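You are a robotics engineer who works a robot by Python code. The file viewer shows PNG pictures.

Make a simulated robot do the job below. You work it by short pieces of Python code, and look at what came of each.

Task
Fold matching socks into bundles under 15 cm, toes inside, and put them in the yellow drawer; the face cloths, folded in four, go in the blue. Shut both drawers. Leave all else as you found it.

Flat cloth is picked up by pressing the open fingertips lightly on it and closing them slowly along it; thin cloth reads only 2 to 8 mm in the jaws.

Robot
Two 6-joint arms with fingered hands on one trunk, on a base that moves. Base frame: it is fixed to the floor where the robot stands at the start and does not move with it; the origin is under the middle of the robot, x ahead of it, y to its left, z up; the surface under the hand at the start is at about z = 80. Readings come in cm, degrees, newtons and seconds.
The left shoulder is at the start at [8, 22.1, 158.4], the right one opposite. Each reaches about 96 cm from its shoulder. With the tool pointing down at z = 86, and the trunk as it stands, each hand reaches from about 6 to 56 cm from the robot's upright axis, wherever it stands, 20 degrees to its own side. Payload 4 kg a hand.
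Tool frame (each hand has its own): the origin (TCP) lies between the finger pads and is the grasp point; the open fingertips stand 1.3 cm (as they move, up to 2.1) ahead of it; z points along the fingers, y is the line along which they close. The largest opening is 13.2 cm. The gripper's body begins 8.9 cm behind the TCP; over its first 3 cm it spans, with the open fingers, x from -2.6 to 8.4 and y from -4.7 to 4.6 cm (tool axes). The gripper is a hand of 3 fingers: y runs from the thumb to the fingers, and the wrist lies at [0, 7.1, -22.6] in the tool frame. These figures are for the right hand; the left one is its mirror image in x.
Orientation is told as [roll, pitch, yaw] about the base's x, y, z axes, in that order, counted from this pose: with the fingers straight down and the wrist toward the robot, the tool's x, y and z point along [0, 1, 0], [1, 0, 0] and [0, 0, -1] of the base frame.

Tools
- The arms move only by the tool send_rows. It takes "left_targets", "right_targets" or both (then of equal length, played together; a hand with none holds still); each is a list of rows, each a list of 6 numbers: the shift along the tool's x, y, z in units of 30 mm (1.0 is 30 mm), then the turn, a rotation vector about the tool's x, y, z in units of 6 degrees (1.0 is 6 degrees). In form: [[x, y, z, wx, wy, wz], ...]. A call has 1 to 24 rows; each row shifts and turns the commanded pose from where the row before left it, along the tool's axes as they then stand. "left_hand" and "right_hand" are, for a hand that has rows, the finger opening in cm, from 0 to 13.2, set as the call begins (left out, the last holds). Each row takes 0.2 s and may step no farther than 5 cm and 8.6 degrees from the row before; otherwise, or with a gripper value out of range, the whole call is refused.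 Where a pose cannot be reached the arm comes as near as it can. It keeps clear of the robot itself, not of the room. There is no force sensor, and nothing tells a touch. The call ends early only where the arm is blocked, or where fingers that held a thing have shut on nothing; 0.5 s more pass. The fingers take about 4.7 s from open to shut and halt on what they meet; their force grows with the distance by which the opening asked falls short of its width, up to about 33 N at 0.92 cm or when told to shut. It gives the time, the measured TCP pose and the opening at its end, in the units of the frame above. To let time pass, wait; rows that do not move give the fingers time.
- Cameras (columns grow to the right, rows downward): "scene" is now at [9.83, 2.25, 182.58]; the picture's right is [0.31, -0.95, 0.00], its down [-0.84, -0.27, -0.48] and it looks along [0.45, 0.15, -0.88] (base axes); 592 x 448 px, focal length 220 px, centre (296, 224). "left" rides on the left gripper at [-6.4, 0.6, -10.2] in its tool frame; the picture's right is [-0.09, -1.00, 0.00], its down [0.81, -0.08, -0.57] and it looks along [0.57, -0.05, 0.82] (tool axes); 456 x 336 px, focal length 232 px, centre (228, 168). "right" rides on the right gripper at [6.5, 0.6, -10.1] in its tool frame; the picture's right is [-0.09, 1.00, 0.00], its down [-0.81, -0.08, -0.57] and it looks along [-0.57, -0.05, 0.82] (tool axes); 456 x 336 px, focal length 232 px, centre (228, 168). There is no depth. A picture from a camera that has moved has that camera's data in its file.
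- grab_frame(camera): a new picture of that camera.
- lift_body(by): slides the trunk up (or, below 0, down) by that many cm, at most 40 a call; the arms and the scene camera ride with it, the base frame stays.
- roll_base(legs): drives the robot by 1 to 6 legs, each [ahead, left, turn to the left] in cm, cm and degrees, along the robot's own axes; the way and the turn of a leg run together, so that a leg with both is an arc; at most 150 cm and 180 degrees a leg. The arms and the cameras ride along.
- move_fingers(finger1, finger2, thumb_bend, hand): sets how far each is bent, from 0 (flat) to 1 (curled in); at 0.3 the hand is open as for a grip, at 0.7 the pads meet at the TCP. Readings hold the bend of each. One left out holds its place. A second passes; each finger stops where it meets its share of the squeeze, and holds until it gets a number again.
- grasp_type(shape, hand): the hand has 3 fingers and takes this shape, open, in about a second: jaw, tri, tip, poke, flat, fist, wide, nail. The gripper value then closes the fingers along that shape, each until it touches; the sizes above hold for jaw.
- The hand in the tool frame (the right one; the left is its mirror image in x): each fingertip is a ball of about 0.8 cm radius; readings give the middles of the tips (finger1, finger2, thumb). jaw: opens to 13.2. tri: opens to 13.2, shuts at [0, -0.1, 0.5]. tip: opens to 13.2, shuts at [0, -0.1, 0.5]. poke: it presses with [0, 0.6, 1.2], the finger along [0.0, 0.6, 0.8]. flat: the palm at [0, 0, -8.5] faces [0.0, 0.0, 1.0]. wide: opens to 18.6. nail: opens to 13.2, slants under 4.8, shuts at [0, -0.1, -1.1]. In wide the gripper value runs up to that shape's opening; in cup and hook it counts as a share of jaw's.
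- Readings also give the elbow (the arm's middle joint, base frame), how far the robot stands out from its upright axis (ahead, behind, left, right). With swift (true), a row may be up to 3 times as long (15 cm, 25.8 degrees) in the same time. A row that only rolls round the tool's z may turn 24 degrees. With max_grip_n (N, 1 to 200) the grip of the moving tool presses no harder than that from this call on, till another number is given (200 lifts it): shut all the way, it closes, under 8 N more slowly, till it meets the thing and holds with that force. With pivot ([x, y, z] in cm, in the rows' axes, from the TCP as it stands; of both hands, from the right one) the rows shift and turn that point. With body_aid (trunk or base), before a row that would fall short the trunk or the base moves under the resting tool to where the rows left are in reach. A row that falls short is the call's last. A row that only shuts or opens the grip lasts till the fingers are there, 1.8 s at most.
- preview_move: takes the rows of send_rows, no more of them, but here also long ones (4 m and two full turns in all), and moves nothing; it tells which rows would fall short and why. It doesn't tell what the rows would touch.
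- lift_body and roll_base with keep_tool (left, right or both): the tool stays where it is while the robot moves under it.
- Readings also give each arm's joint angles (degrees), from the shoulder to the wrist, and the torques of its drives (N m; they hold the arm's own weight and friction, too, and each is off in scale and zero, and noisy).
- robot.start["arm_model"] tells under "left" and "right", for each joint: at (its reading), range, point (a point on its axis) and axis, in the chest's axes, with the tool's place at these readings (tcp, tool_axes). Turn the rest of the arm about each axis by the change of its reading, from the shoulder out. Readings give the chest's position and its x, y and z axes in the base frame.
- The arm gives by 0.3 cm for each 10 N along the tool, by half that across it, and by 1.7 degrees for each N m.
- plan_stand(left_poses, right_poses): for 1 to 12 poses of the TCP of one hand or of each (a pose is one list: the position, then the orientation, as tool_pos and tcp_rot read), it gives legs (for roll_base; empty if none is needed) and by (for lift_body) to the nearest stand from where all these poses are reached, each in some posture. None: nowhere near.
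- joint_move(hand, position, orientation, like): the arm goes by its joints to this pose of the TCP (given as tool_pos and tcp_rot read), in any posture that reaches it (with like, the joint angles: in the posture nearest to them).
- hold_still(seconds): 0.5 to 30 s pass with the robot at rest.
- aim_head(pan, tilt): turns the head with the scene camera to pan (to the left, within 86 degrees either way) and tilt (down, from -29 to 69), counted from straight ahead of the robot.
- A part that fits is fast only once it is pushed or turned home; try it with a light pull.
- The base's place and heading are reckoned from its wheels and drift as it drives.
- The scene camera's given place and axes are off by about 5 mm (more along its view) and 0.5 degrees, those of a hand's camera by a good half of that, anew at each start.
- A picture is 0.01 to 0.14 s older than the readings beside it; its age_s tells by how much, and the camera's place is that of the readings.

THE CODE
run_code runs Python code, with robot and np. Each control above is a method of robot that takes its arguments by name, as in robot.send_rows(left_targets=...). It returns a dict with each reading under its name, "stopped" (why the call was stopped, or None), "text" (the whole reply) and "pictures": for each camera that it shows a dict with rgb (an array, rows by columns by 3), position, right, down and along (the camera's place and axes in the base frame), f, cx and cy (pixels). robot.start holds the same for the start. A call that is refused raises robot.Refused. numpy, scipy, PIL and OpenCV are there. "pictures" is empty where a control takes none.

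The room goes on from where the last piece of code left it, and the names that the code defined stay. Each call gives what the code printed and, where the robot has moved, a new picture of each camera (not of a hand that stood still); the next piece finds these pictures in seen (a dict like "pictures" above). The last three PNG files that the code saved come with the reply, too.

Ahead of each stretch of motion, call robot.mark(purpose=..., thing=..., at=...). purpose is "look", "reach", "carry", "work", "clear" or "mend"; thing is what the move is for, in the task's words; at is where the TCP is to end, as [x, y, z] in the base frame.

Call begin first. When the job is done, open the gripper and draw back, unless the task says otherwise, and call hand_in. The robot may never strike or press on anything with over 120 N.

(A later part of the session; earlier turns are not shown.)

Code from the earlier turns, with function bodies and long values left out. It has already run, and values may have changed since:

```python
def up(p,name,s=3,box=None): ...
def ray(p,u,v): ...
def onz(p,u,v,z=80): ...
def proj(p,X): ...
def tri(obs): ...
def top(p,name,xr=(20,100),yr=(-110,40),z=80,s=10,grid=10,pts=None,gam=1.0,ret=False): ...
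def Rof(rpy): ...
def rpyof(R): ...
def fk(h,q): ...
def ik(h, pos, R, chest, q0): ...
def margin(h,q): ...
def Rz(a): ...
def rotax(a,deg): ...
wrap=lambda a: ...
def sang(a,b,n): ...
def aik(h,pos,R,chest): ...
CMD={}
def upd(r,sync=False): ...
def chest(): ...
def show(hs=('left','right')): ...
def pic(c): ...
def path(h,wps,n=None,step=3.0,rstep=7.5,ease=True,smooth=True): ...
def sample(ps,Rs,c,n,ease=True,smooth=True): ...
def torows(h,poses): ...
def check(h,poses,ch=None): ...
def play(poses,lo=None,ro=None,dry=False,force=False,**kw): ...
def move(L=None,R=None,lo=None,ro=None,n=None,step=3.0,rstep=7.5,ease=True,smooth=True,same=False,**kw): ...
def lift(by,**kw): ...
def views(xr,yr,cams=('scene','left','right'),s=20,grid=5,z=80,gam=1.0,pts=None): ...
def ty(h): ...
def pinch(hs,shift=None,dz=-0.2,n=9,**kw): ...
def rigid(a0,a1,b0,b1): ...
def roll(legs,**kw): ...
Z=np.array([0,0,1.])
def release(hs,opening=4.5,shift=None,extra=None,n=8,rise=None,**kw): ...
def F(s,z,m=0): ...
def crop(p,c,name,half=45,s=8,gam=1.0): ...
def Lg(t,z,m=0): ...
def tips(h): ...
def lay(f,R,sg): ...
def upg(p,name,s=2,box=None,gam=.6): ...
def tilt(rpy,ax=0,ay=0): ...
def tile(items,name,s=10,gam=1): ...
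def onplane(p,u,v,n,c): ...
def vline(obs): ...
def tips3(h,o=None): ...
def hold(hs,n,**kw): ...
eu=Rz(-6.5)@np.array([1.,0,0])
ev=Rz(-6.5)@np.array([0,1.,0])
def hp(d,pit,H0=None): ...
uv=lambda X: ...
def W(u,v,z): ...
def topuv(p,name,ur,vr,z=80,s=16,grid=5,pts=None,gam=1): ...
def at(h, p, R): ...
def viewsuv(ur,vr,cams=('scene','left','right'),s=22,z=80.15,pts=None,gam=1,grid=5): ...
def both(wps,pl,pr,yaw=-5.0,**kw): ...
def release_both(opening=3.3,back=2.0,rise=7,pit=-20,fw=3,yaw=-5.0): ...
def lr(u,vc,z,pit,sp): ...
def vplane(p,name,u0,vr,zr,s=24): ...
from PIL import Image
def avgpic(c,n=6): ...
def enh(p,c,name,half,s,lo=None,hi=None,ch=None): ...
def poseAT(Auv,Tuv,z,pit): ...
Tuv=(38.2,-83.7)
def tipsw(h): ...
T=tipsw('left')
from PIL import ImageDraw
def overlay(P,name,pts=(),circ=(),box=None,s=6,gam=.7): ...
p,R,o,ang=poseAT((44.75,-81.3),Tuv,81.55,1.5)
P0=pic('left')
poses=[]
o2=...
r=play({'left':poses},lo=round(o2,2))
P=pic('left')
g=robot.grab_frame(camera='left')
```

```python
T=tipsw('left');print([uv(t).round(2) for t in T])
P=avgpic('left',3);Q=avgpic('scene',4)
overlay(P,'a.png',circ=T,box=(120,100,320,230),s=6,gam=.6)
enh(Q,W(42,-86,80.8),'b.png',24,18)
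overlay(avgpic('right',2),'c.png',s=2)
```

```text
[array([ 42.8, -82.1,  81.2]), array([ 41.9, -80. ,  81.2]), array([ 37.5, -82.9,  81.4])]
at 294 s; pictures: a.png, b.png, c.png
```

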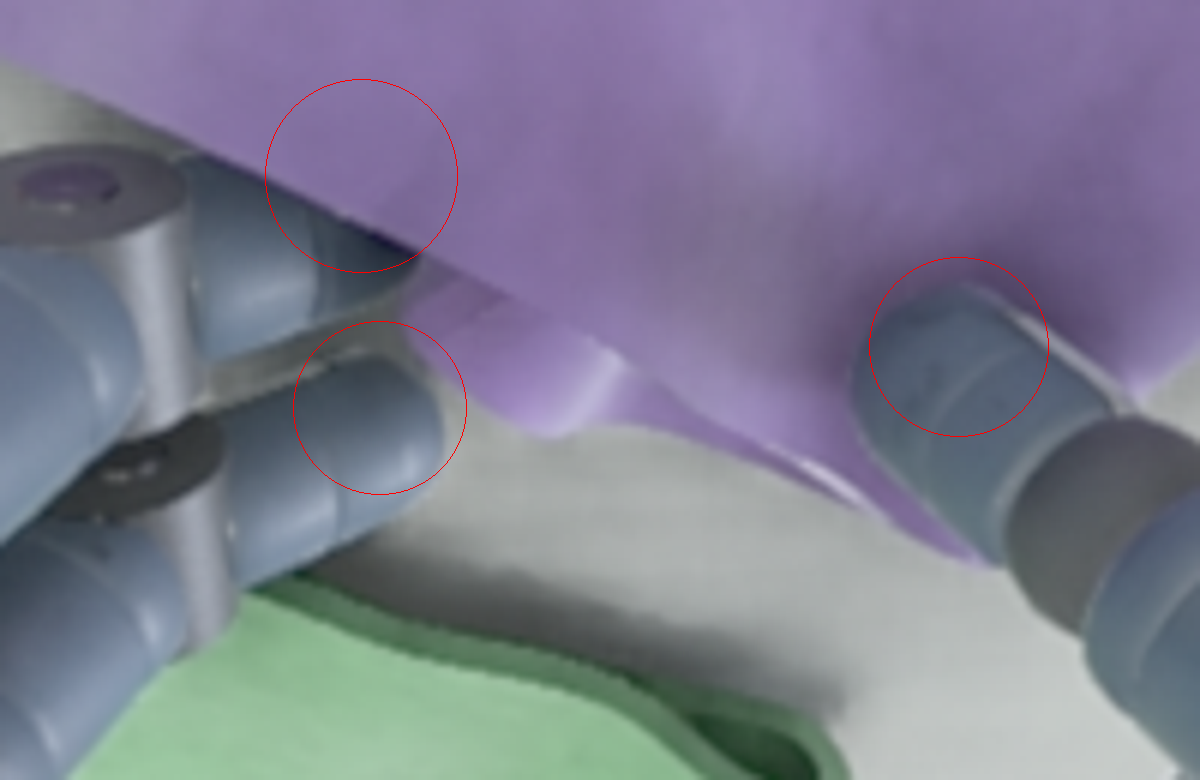

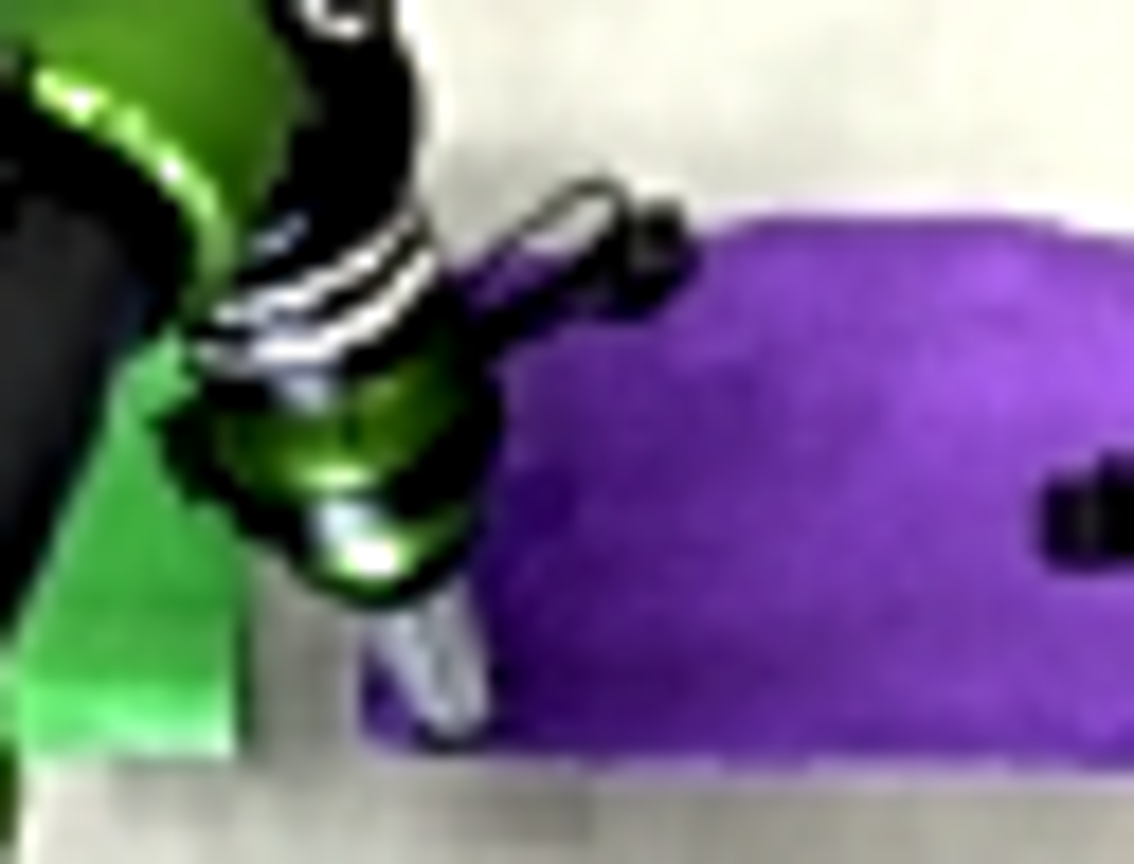

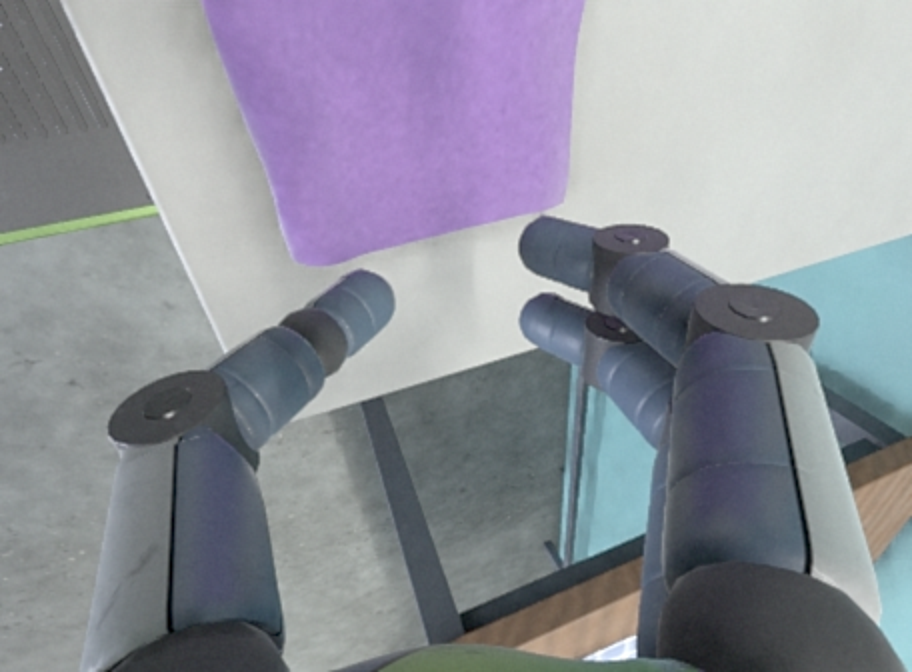

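```python
poses=[]
for i in range(1,6):
    f=i/5;pp,RR,o2,_=poseAT((42.9+1.8*f,-81.9+1.1*f),(37.6,-82.7),81.55+.1*min(1,2*f),1.5+1.7*min(1,2*f));poses.append((pp,RR))
print(o2)
r=play({'left':poses},lo=round(o2,2));show(['left'])
T=tipsw('left');print([uv(t).round(2) for t in T])
P=pic('left')
overlay(P,'b.png',box=(60,20,380,260),s=4)
topuv(P,'c.png',(31,51),(-92,-74),z=80.5,s=50,grid=1)
```

```text
5.651206796113312
  left: n=5 slack 7.4 margin 10 jump 1 elbowz 120 q6 [-105,-105] q7 [30,31] end [  -8.    3.    0.   65.   22. -105.   31.]
left [31.37, -85.42, 81.65] [0.1, 2.9, 17.7] cmd [ 31.45 -85.31  81.65] open 3.98 q [-8.7, 2.1, 0.0, 66.0, 22.3, -104.9, 31.3] tq [1.97, 10.03, 1.57, 5.41, 0.2, -0.29, -0.09] tips [[-1.12, 2.6, 0.39], [1.19, 2.38, 0.38], [0.02, -2.56, 0.22]]
t 296.0 base [-6.0, -94.94, -6.3] chest [-5.35, -94.87, 157.51]
[array([ 43.6, -81.3,  81.1]), array([ 42.5, -79.3,  81.2]), array([ 38.5, -82.4,  81.6])]
at 296 s; pictures: scene, left, b.png, c.png
```

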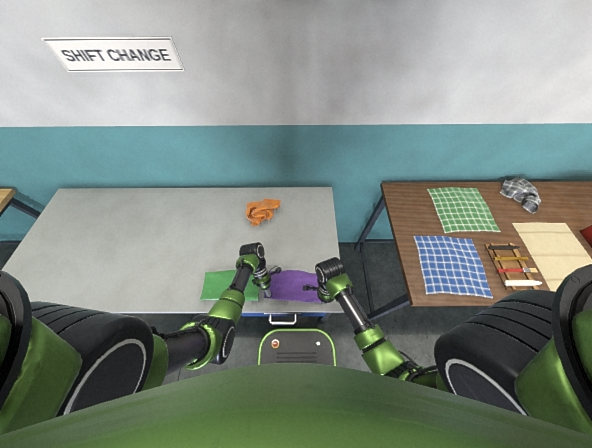

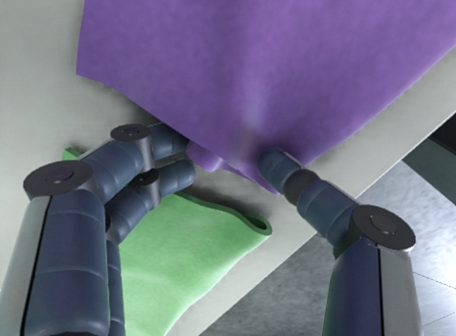

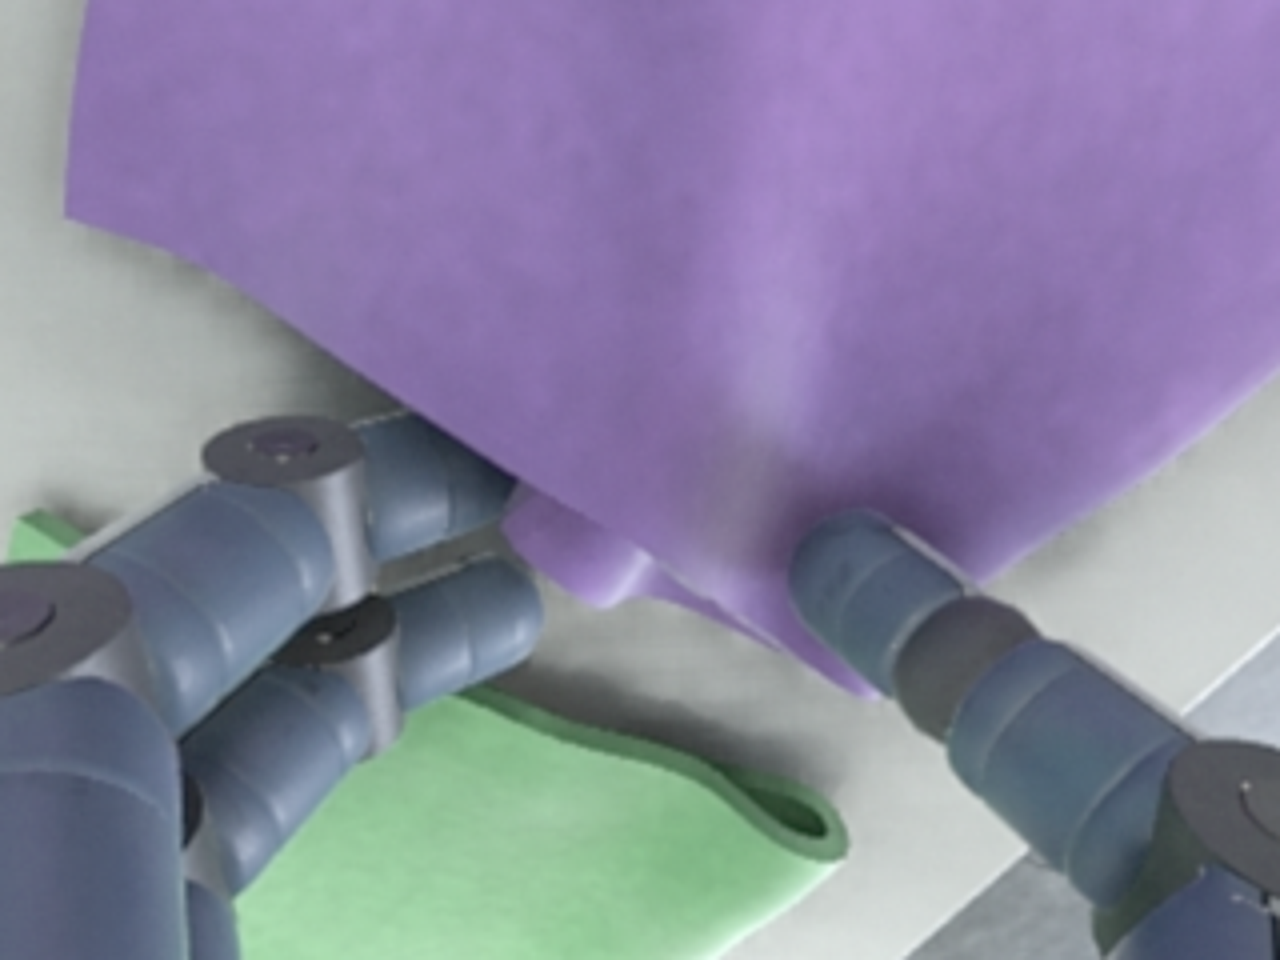

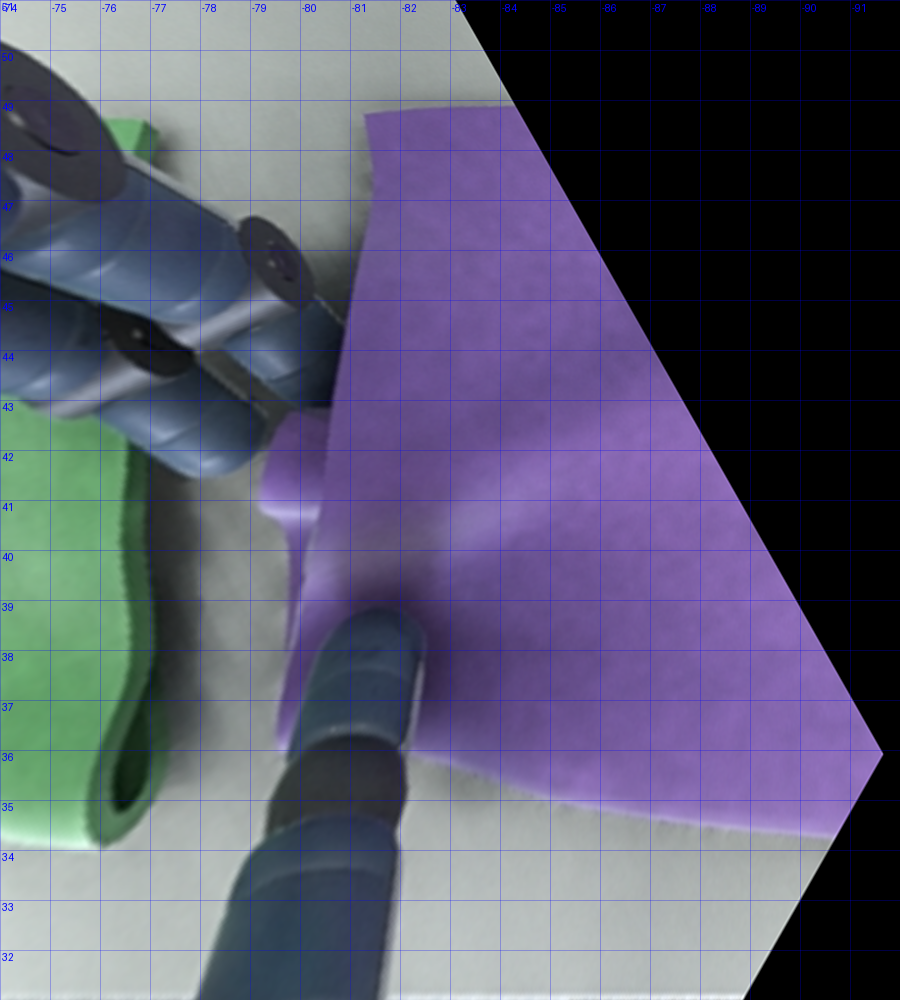

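```python
p0,R0_=CMD['left'];poses=[]
for i in range(1,7):
    f=min(1,i/2);g_=max(0,(i-1)/5)
    poses.append((p0+Z*.27*f+eu*1.2*g_-ev*.2*g_,Rof([0,3.2+5.3*f,17.7])))
r=play({'left':poses});show(['left'])
T=tipsw('left');print([uv(t).round(2) for t in T])
P=pic('left')
overlay(P,'b.png',box=(60,20,380,260),s=4)
topuv(P,'c.png',(31,51),(-92,-74),z=80.5,s=50,grid=1)
```

```text
left: n=6 slack 5.3 margin 7 jump 3 elbowz 121 q6 [-108,-107] q7 [29,30] end [  -6.    9.    0.   56.   24. -108.   29.]
left [32.45, -85.69, 81.93] [0.0, 8.2, 17.7] cmd [ 32.62 -85.65  81.92] open 3.48 q [-7.0, 7.5, 0.0, 58.3, 23.8, -108.0, 29.5] tq [1.52, 12.38, 1.39, 5.62, 0.27, -0.24, -0.12] tips [[-1.17, 2.52, 0.55], [1.19, 2.36, 0.55], [-0.01, -2.66, 0.44]]
t 297.7 base [-6.0, -94.94, -6.3] chest [-5.31, -94.88, 157.51]
[array([ 44.6, -81.5,  81. ]), array([ 43.5, -79.5,  81. ]), array([ 39.5, -82.6,  81.9])]
at 298 s; pictures: scene, left, b.png, c.png
```

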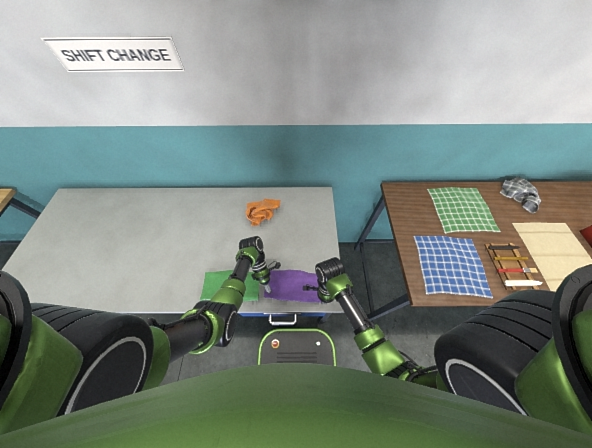

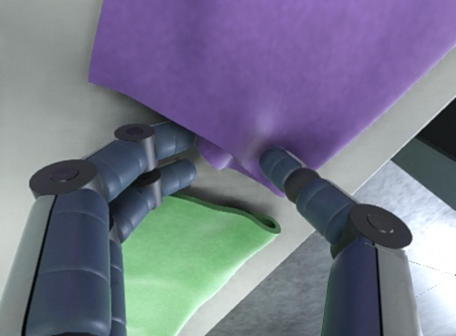

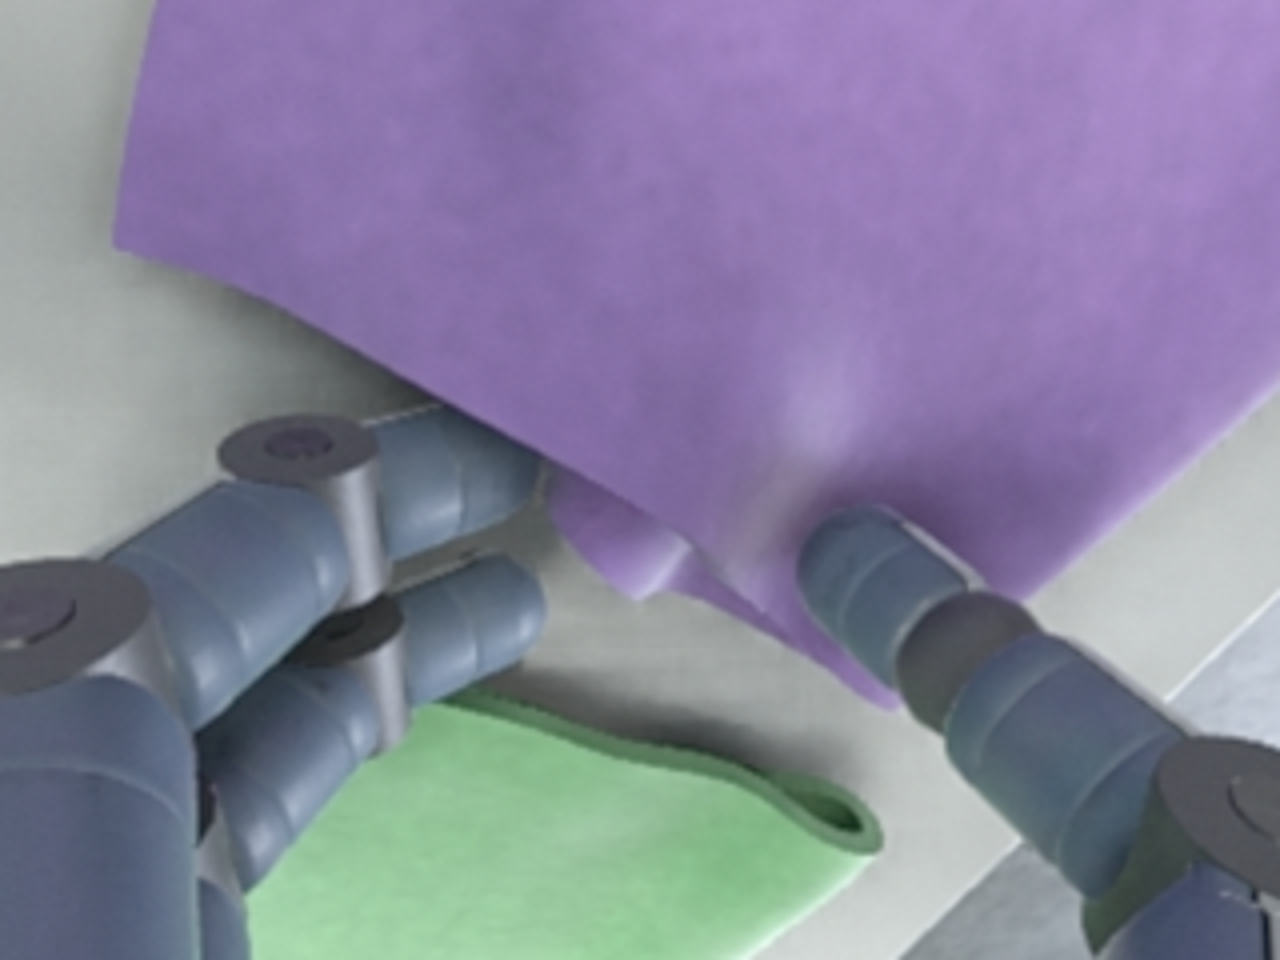

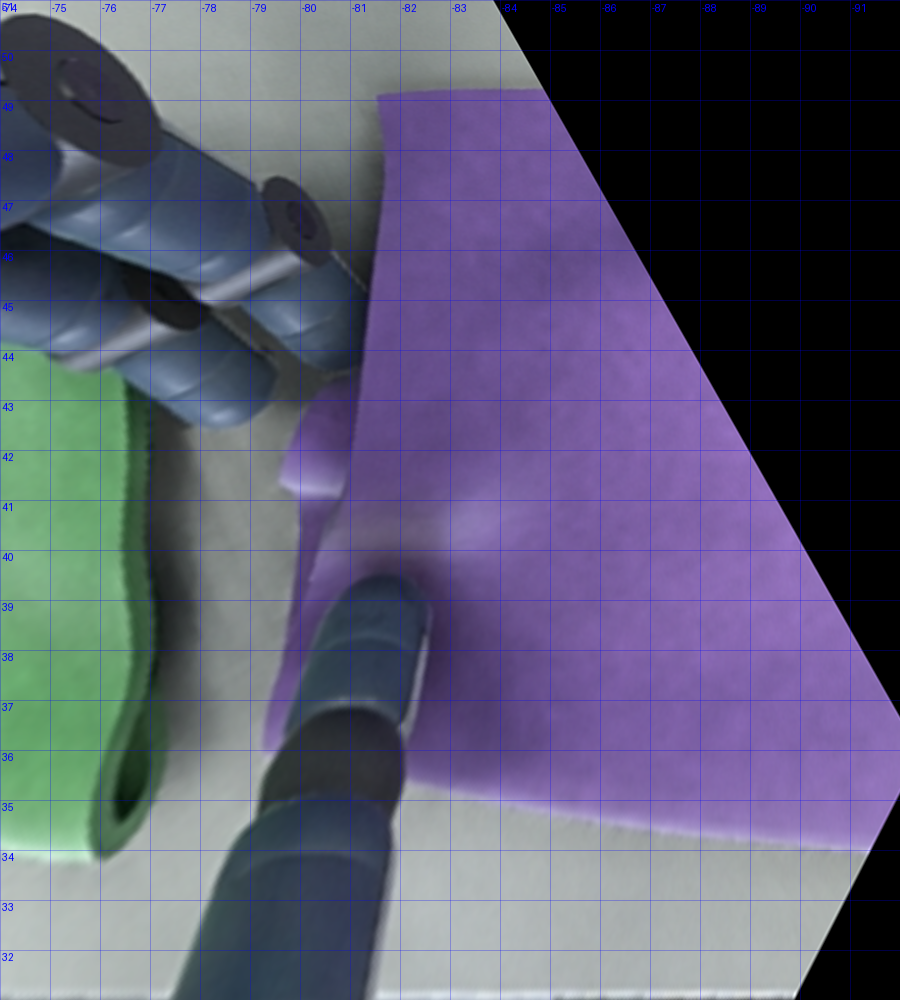

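```python
def poseF(F,yaw,pit,o):
    R=Rof([0,pit,yaw]);return W(*F)-R@np.array([0,(o+1.6)/2,.5]),R
for yaw in(50,68,80):
  for pit in(12,18,25):
    p,R=poseF((46.1,-82.0,81.0),yaw,pit,4.5)
    q,m,sl,el=aik('left',p,R,chest())[0]
    print(yaw,pit,uv(p),q.round(),round(m,1),round(sl,1),[uv(p+R@np.array(t)) for t in([-1.2,3.05,.5],[1.2,3.05,.5],[0,-3.05,.4])], 'cam',uv(p+R@np.array([-6.4,.6,-10.2])))
P=avgpic('left',4)
overlay(P,'a.png',box=(130,90,310,210),s=7,gam=.6)
print(uv(P['position']))
```

```text
50 12 [ 44.5 -84.4  82.1] [ -3.   8.   0.  57.  43. -96.  51.] 19.4 5.4 [array([ 47.1, -82.7,  81. ]), array([ 45.1, -81.3,  81. ]), array([ 42.8, -87. ,  82.4])] cam [ 51.3 -85.7  92. ]
50 18 [ 44.6 -84.3  82.4] [ -0.  11.   0.  50.  46. -99.  48.] 16.1 3.9 [array([ 47.1, -82.7,  81. ]), array([ 45.1, -81.3,  81. ]), array([ 42.9, -86.8,  83. ])] cam [ 52.  -84.7  91.9]
50 25 [ 44.7 -84.1  82.7] [   3.   17.    0.   38.   48. -102.   42.] 13.4 1.8 [array([ 47.1, -82.7,  81. ]), array([ 45.1, -81.3,  81. ]), array([ 43.1, -86.6,  83.7])] cam [ 52.7 -83.6  91.7]
68 12 [ 45.3 -84.8  82.1] [ -1.   3.   0.  62.  50. -86.  62.] 29.4 6.8 [array([ 47.3, -82.3,  81. ]), array([ 44.9, -81.7,  81. ]), array([ 44.5, -87.7,  82.4])] cam [ 52.2 -83.9  92. ]
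68 18 [ 45.4 -84.6  82.4] [  2.   5.   0.  58.  54. -90.  58.] 25.5 5.6 [array([ 47.3, -82.3,  81. ]), array([ 44.9, -81.7,  81. ]), array([ 44.6, -87.6,  83. ])] cam [ 52.5 -82.8  91.9]
68 25 [ 45.4 -84.5  82.7] [  6.   9.   0.  50.  58. -94.  53.] 21.2 3.9 [array([ 47.3, -82.3,  81. ]), array([ 44.9, -81.7,  81. ]), array([ 44.6, -87.3,  83.7])] cam [ 52.9 -81.5  91.7]
80 12 [ 45.9 -84.9  82.1] [ -1.   0.   0.  66.  54. -78.  69.] 37.3 7.8 [array([ 47.3, -82.1,  81. ]), array([ 44.9, -81.9,  81. ]), array([ 45.7, -87.9,  82.4])] cam [ 52.5 -82.6  92. ]
80 18 [ 45.9 -84.7  82.4] [  3.   1.   0.  62.  58. -82.  64.] 33.4 6.8 [array([ 47.3, -82.1,  81. ]), array([ 44.9, -81.9,  81. ]), array([ 45.7, -87.8,  83. ])] cam [ 52.5 -81.4  91.9]
80 25 [ 45.9 -84.5  82.7] [  7.   4.   0.  56.  63. -86.  59.] 28.6 5.3 [array([ 47.3, -82.1,  81. ]), array([ 44.9, -81.9,  81. ]), array([ 45.8, -87.5,  83.7])] cam [ 52.6 -80.1  91.7]
[ 46.5 -86.4  92. ]
at 298 s; pictures: a.png
```

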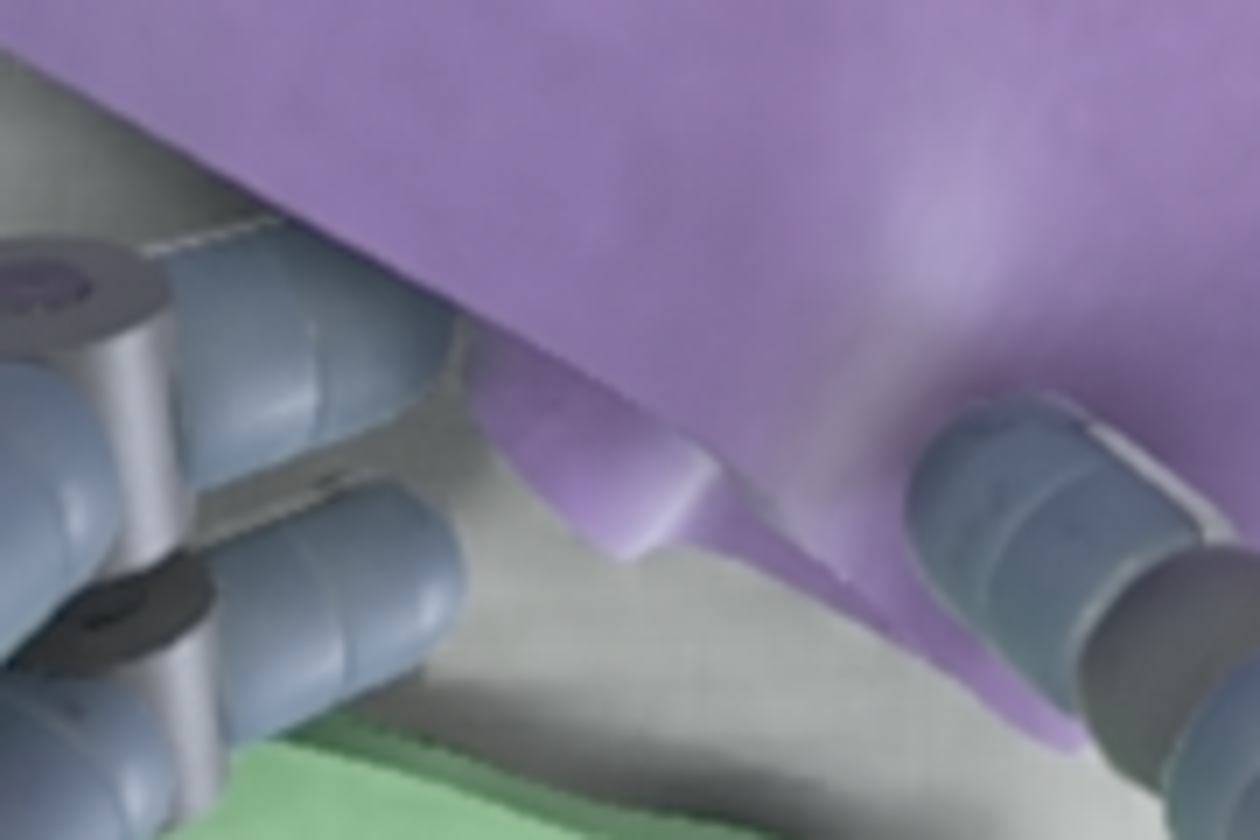

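```python
def poseA(A,yaw,pit,o):
    R=Rof([0,pit,yaw]);return W(*A)-R@np.array([-1.2,(o+1.6)/2,.5]),R
wp=[poseA((45.5,-82.9,81.0),28,17,4.2),poseA((46.8,-83.3,81.0),53,18,4.5),poseA((47.6,-83.2,81.0),78,18,4.5)]
robot.mark(purpose='mend',thing='purple face cloth: top corner',at=list(wp[-1][0]))
r=move(L=wp,lo=4.5,step=.8,rstep=7);show(['left'])
T=tipsw('left');print([uv(t).round(2) for t in T])
P=pic('left')
overlay(P,'b.png',box=(60,20,420,290),s=3)
topuv(P,'c.png',(31,53),(-94,-74),z=80.8,s=45,grid=1)
```

```text
left: n=11 slack 3.1 margin 7 jump 5 elbowz 120 q6 [-108,-82] q7 [30,64] end [  1.   3.   0.  61.  58. -82.  64.]
left [36.06, -90.55, 82.51] [0.1, 18.0, 78.0] cmd [ 36.13 -90.49  82.42] open 4.5 q [0.6, 1.9, 0.0, 62.2, 58.5, -81.6, 64.7] tq [1.33, 8.89, 1.44, 5.47, 0.49, 0.12, -0.16] tips [[-1.24, 3.02, 0.43], [1.19, 3.07, 0.46], [0.02, -3.13, 0.43]]
t 300.5 base [-6.0, -94.94, -6.3] chest [-5.37, -94.87, 157.51]
[array([ 47.6, -83.3,  81.2]), array([ 45.2, -83. ,  81.1]), array([ 45.8, -89. ,  83.1])]
at 301 s; pictures: scene, left, b.png, c.png
```

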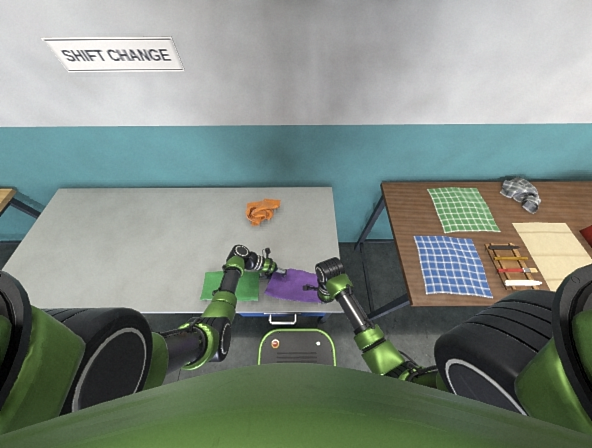

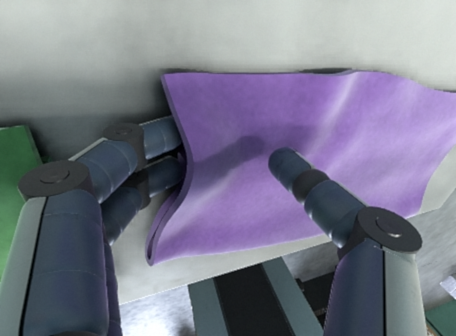

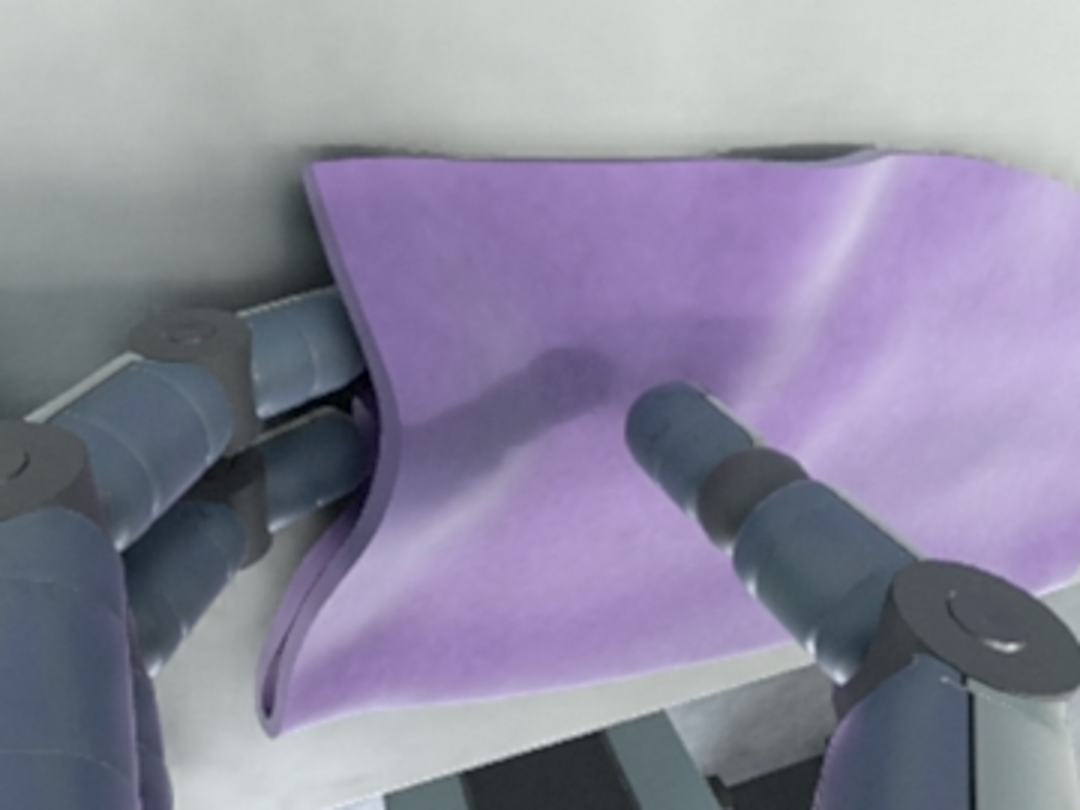

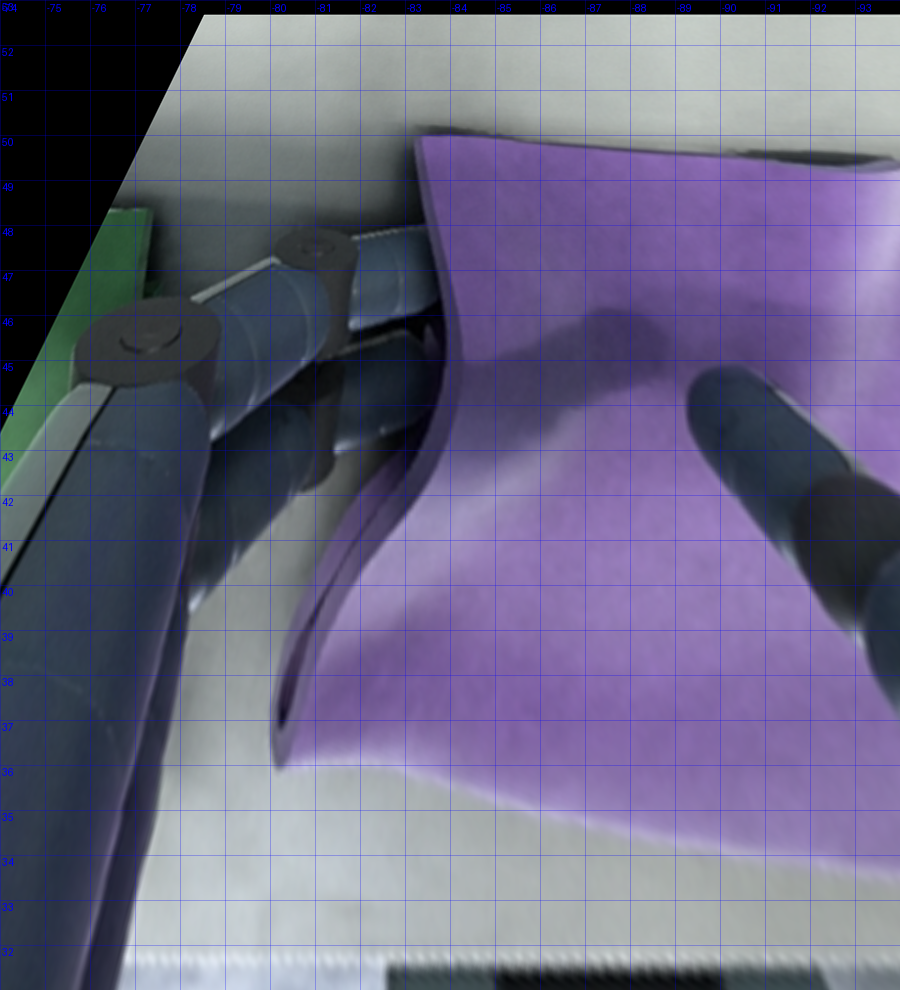

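```python
P=avgpic('left',8)
overlay(P,'a.png',box=(130,95,220,225),s=9,gam=.45)
overlay(P,'b.png',circ=T,box=(110,60,310,230),s=6,gam=.6)
Q=avgpic('scene',4);topuv(Q,'c.png',(30,56),(-114,-70),z=80.8,s=24)
print(uv(P['position']))
```

```text
[ 52.9 -82.8  92. ]
at 301 s; pictures: a.png, b.png, c.png
```

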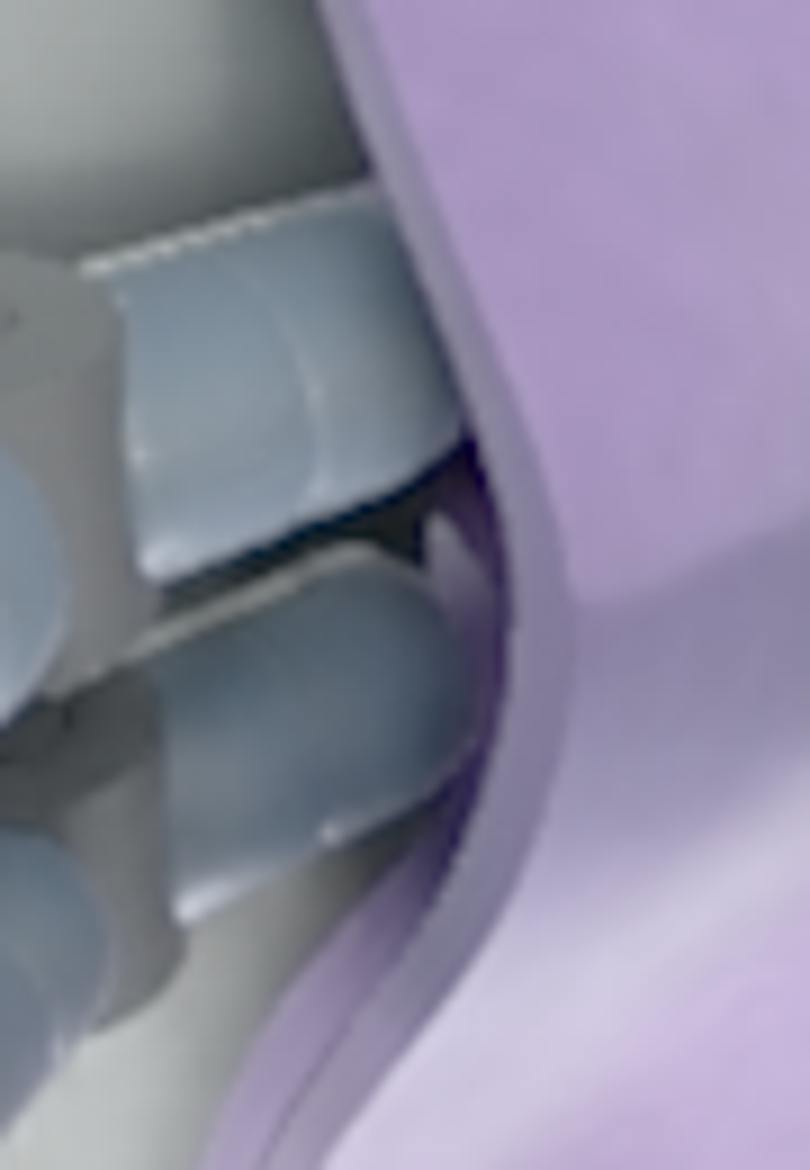

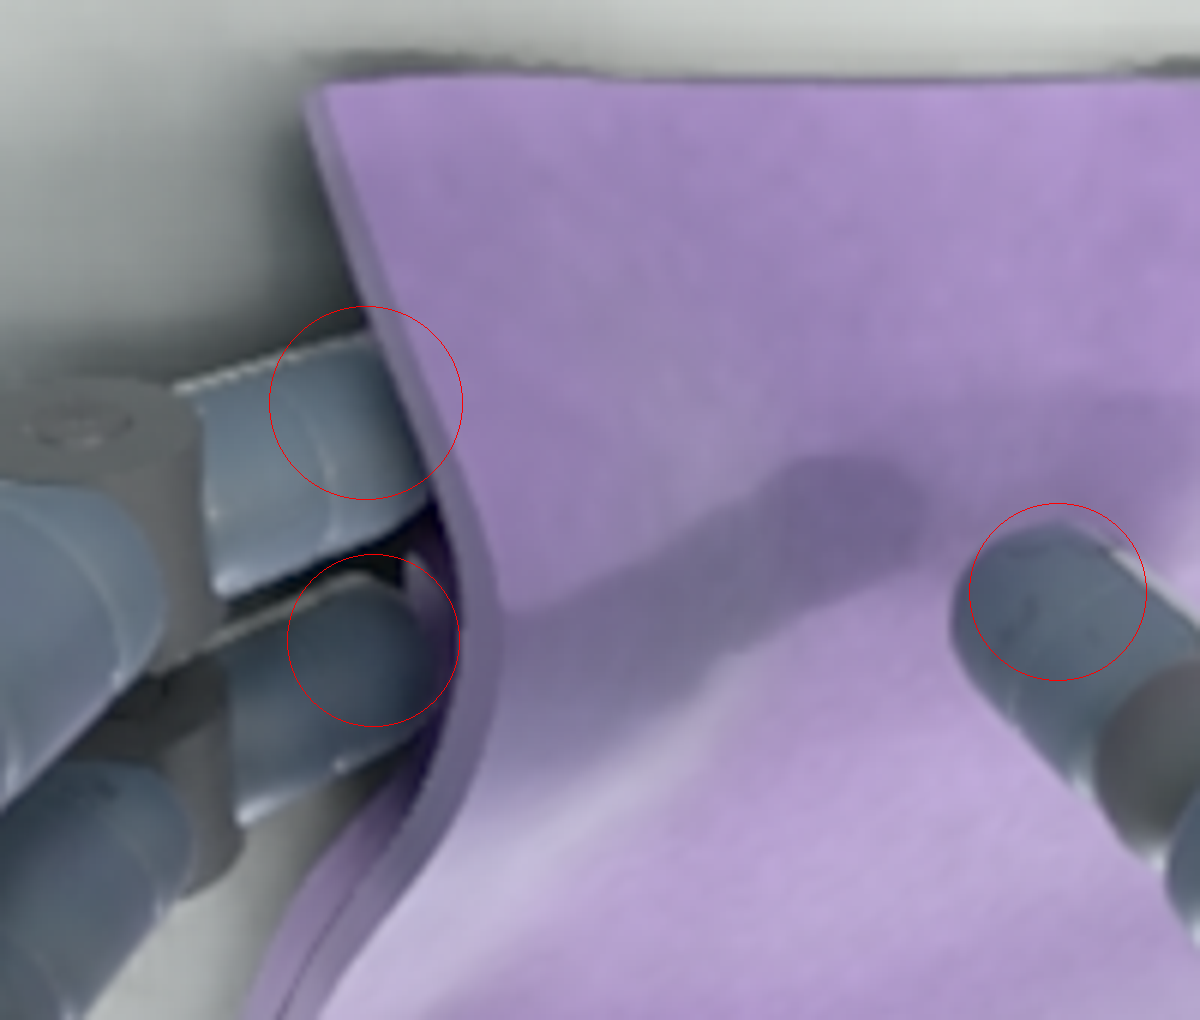

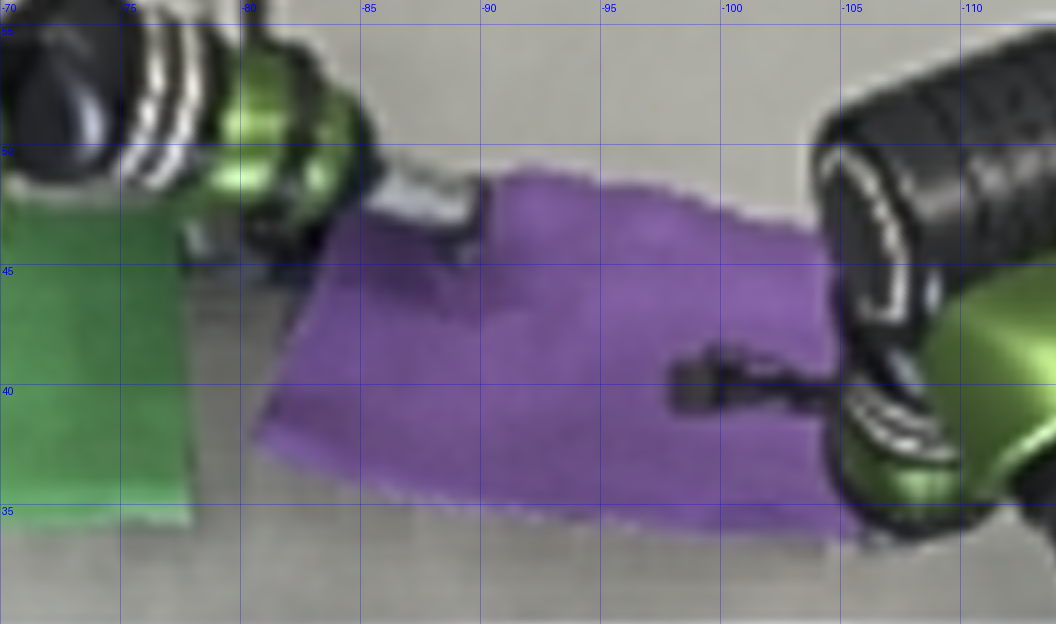

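```python
wp=[poseA((49.9,-83.25,81.0),80,17,3.2)]
r=move(L=wp,lo=3.2,n=4);show(['left'])
T=tipsw('left');print([uv(t).round(2) for t in T])
P=avgpic('left',3)
overlay(P,'b.png',box=(100,60,340,260),s=5,gam=.55)
topuv(P,'c.png',(33,55),(-94,-76),z=80.8,s=45,grid=1,gam=.7)
```

```text
left: n=4 slack 5.4 margin 34 jump 1 elbowz 120 q6 [-81,-79] q7 [64,64] end [  1.   6.   0.  57.  58. -79.  64.]
left [38.48, -90.34, 82.23] [0.0, 17.0, 80.0] cmd [ 38.6  -90.27  82.18] open 3.05 q [0.8, 5.1, 0.0, 58.3, 58.3, -79.4, 64.9] tq [1.98, 10.5, 1.54, 6.07, 0.58, -0.04, -0.1] tips [[-1.27, 2.23, 0.51], [1.23, 2.35, 0.45], [0.05, -2.48, 0.37]]
t 302.2 base [-6.0, -94.94, -6.3] chest [-5.33, -94.87, 157.51]
[array([ 49.8, -83.5,  81.1]), array([ 47.4, -83.2,  81.1]), array([ 48.3, -87.9,  82.6])]
at 302 s; pictures: scene, left, b.png, c.png
```

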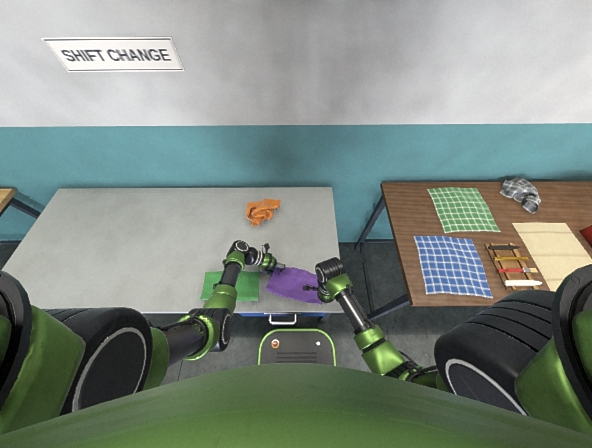

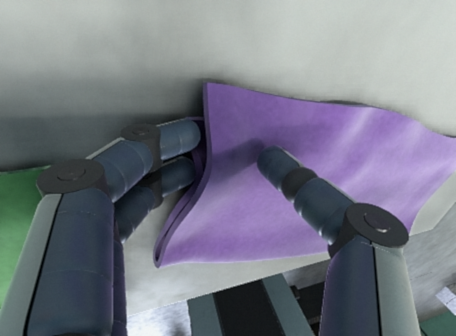

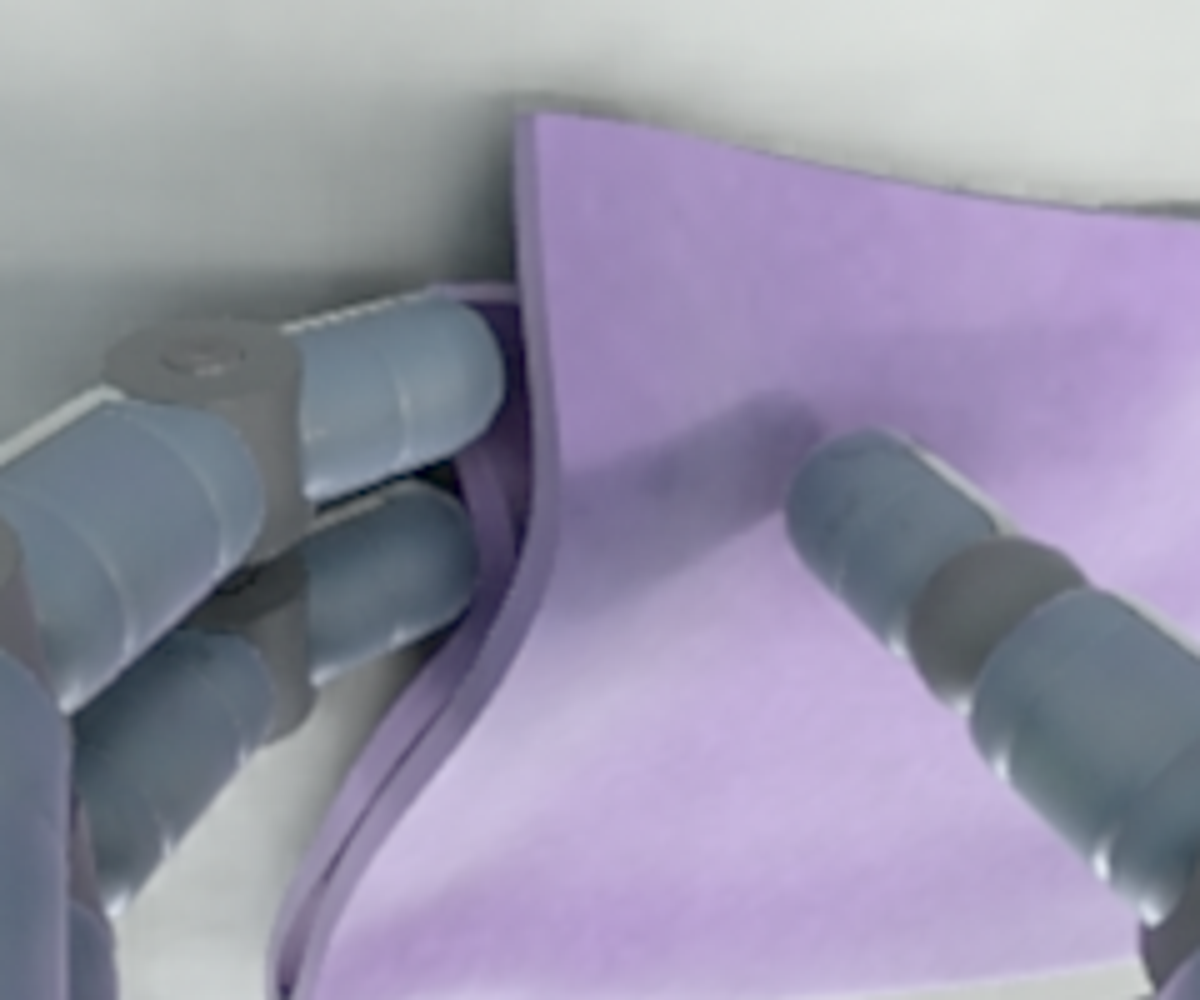

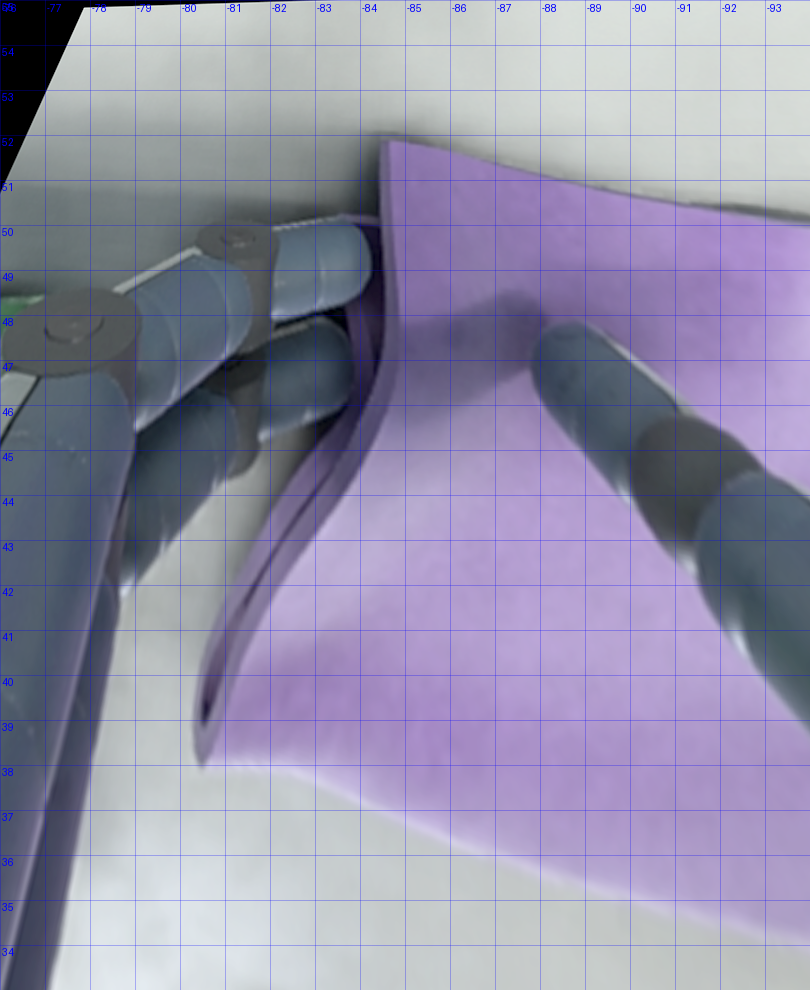

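```python
p,R=CMD['left']
robot.mark(purpose='clear',thing='purple face cloth',at=list(p+ev*3+Z*7))
poses=[(p+ev*1.9*f+eu*.2*f,R) for f in(.2,.5,.8,1)]
e=poses[-1][0]
poses+=[(e+Z*.8+ev*.15,R),(e+Z*2.4+ev*.6,R),(e+Z*4.4+ev*1.1,Rof([0,14,80])),(e+Z*6+ev*1.5,Rof([0,11,80]))]
r=play({'left':poses});show(['left'])
P=avgpic('left',3)
overlay(P,'b.png',s=3,gam=.7)
topuv(P,'c.png',(31,55),(-102,-74),z=80.6,s=40,grid=1,gam=.8)
Q=avgpic('scene',3);topuv(Q,'a.png',(30,56),(-114,-70),z=80.8,s=24)
```

```text
left: n=8 slack 5.2 margin 28 jump 8 elbowz 120 q6 [-87,-80] q7 [63,76] end [  3.   0.   0.  77.  51. -87.  76.]
left [39.07, -86.96, 88.17] [-0.1, 10.8, 80.0] cmd [ 39.18 -86.92  88.18] open 3.15 q [2.8, -0.5, 0.0, 78.4, 50.5, -87.2, 76.3] tq [1.31, 9.52, 1.65, 6.98, 0.64, 0.04, -0.06] tips [[-1.15, 2.42, 0.55], [1.23, 2.35, 0.45], [0.05, -2.48, 0.37]]
t 304.6 base [-6.0, -94.94, -6.3] chest [-5.33, -94.86, 157.51]
at 305 s; pictures: scene, left, b.png, c.png, a.png
```

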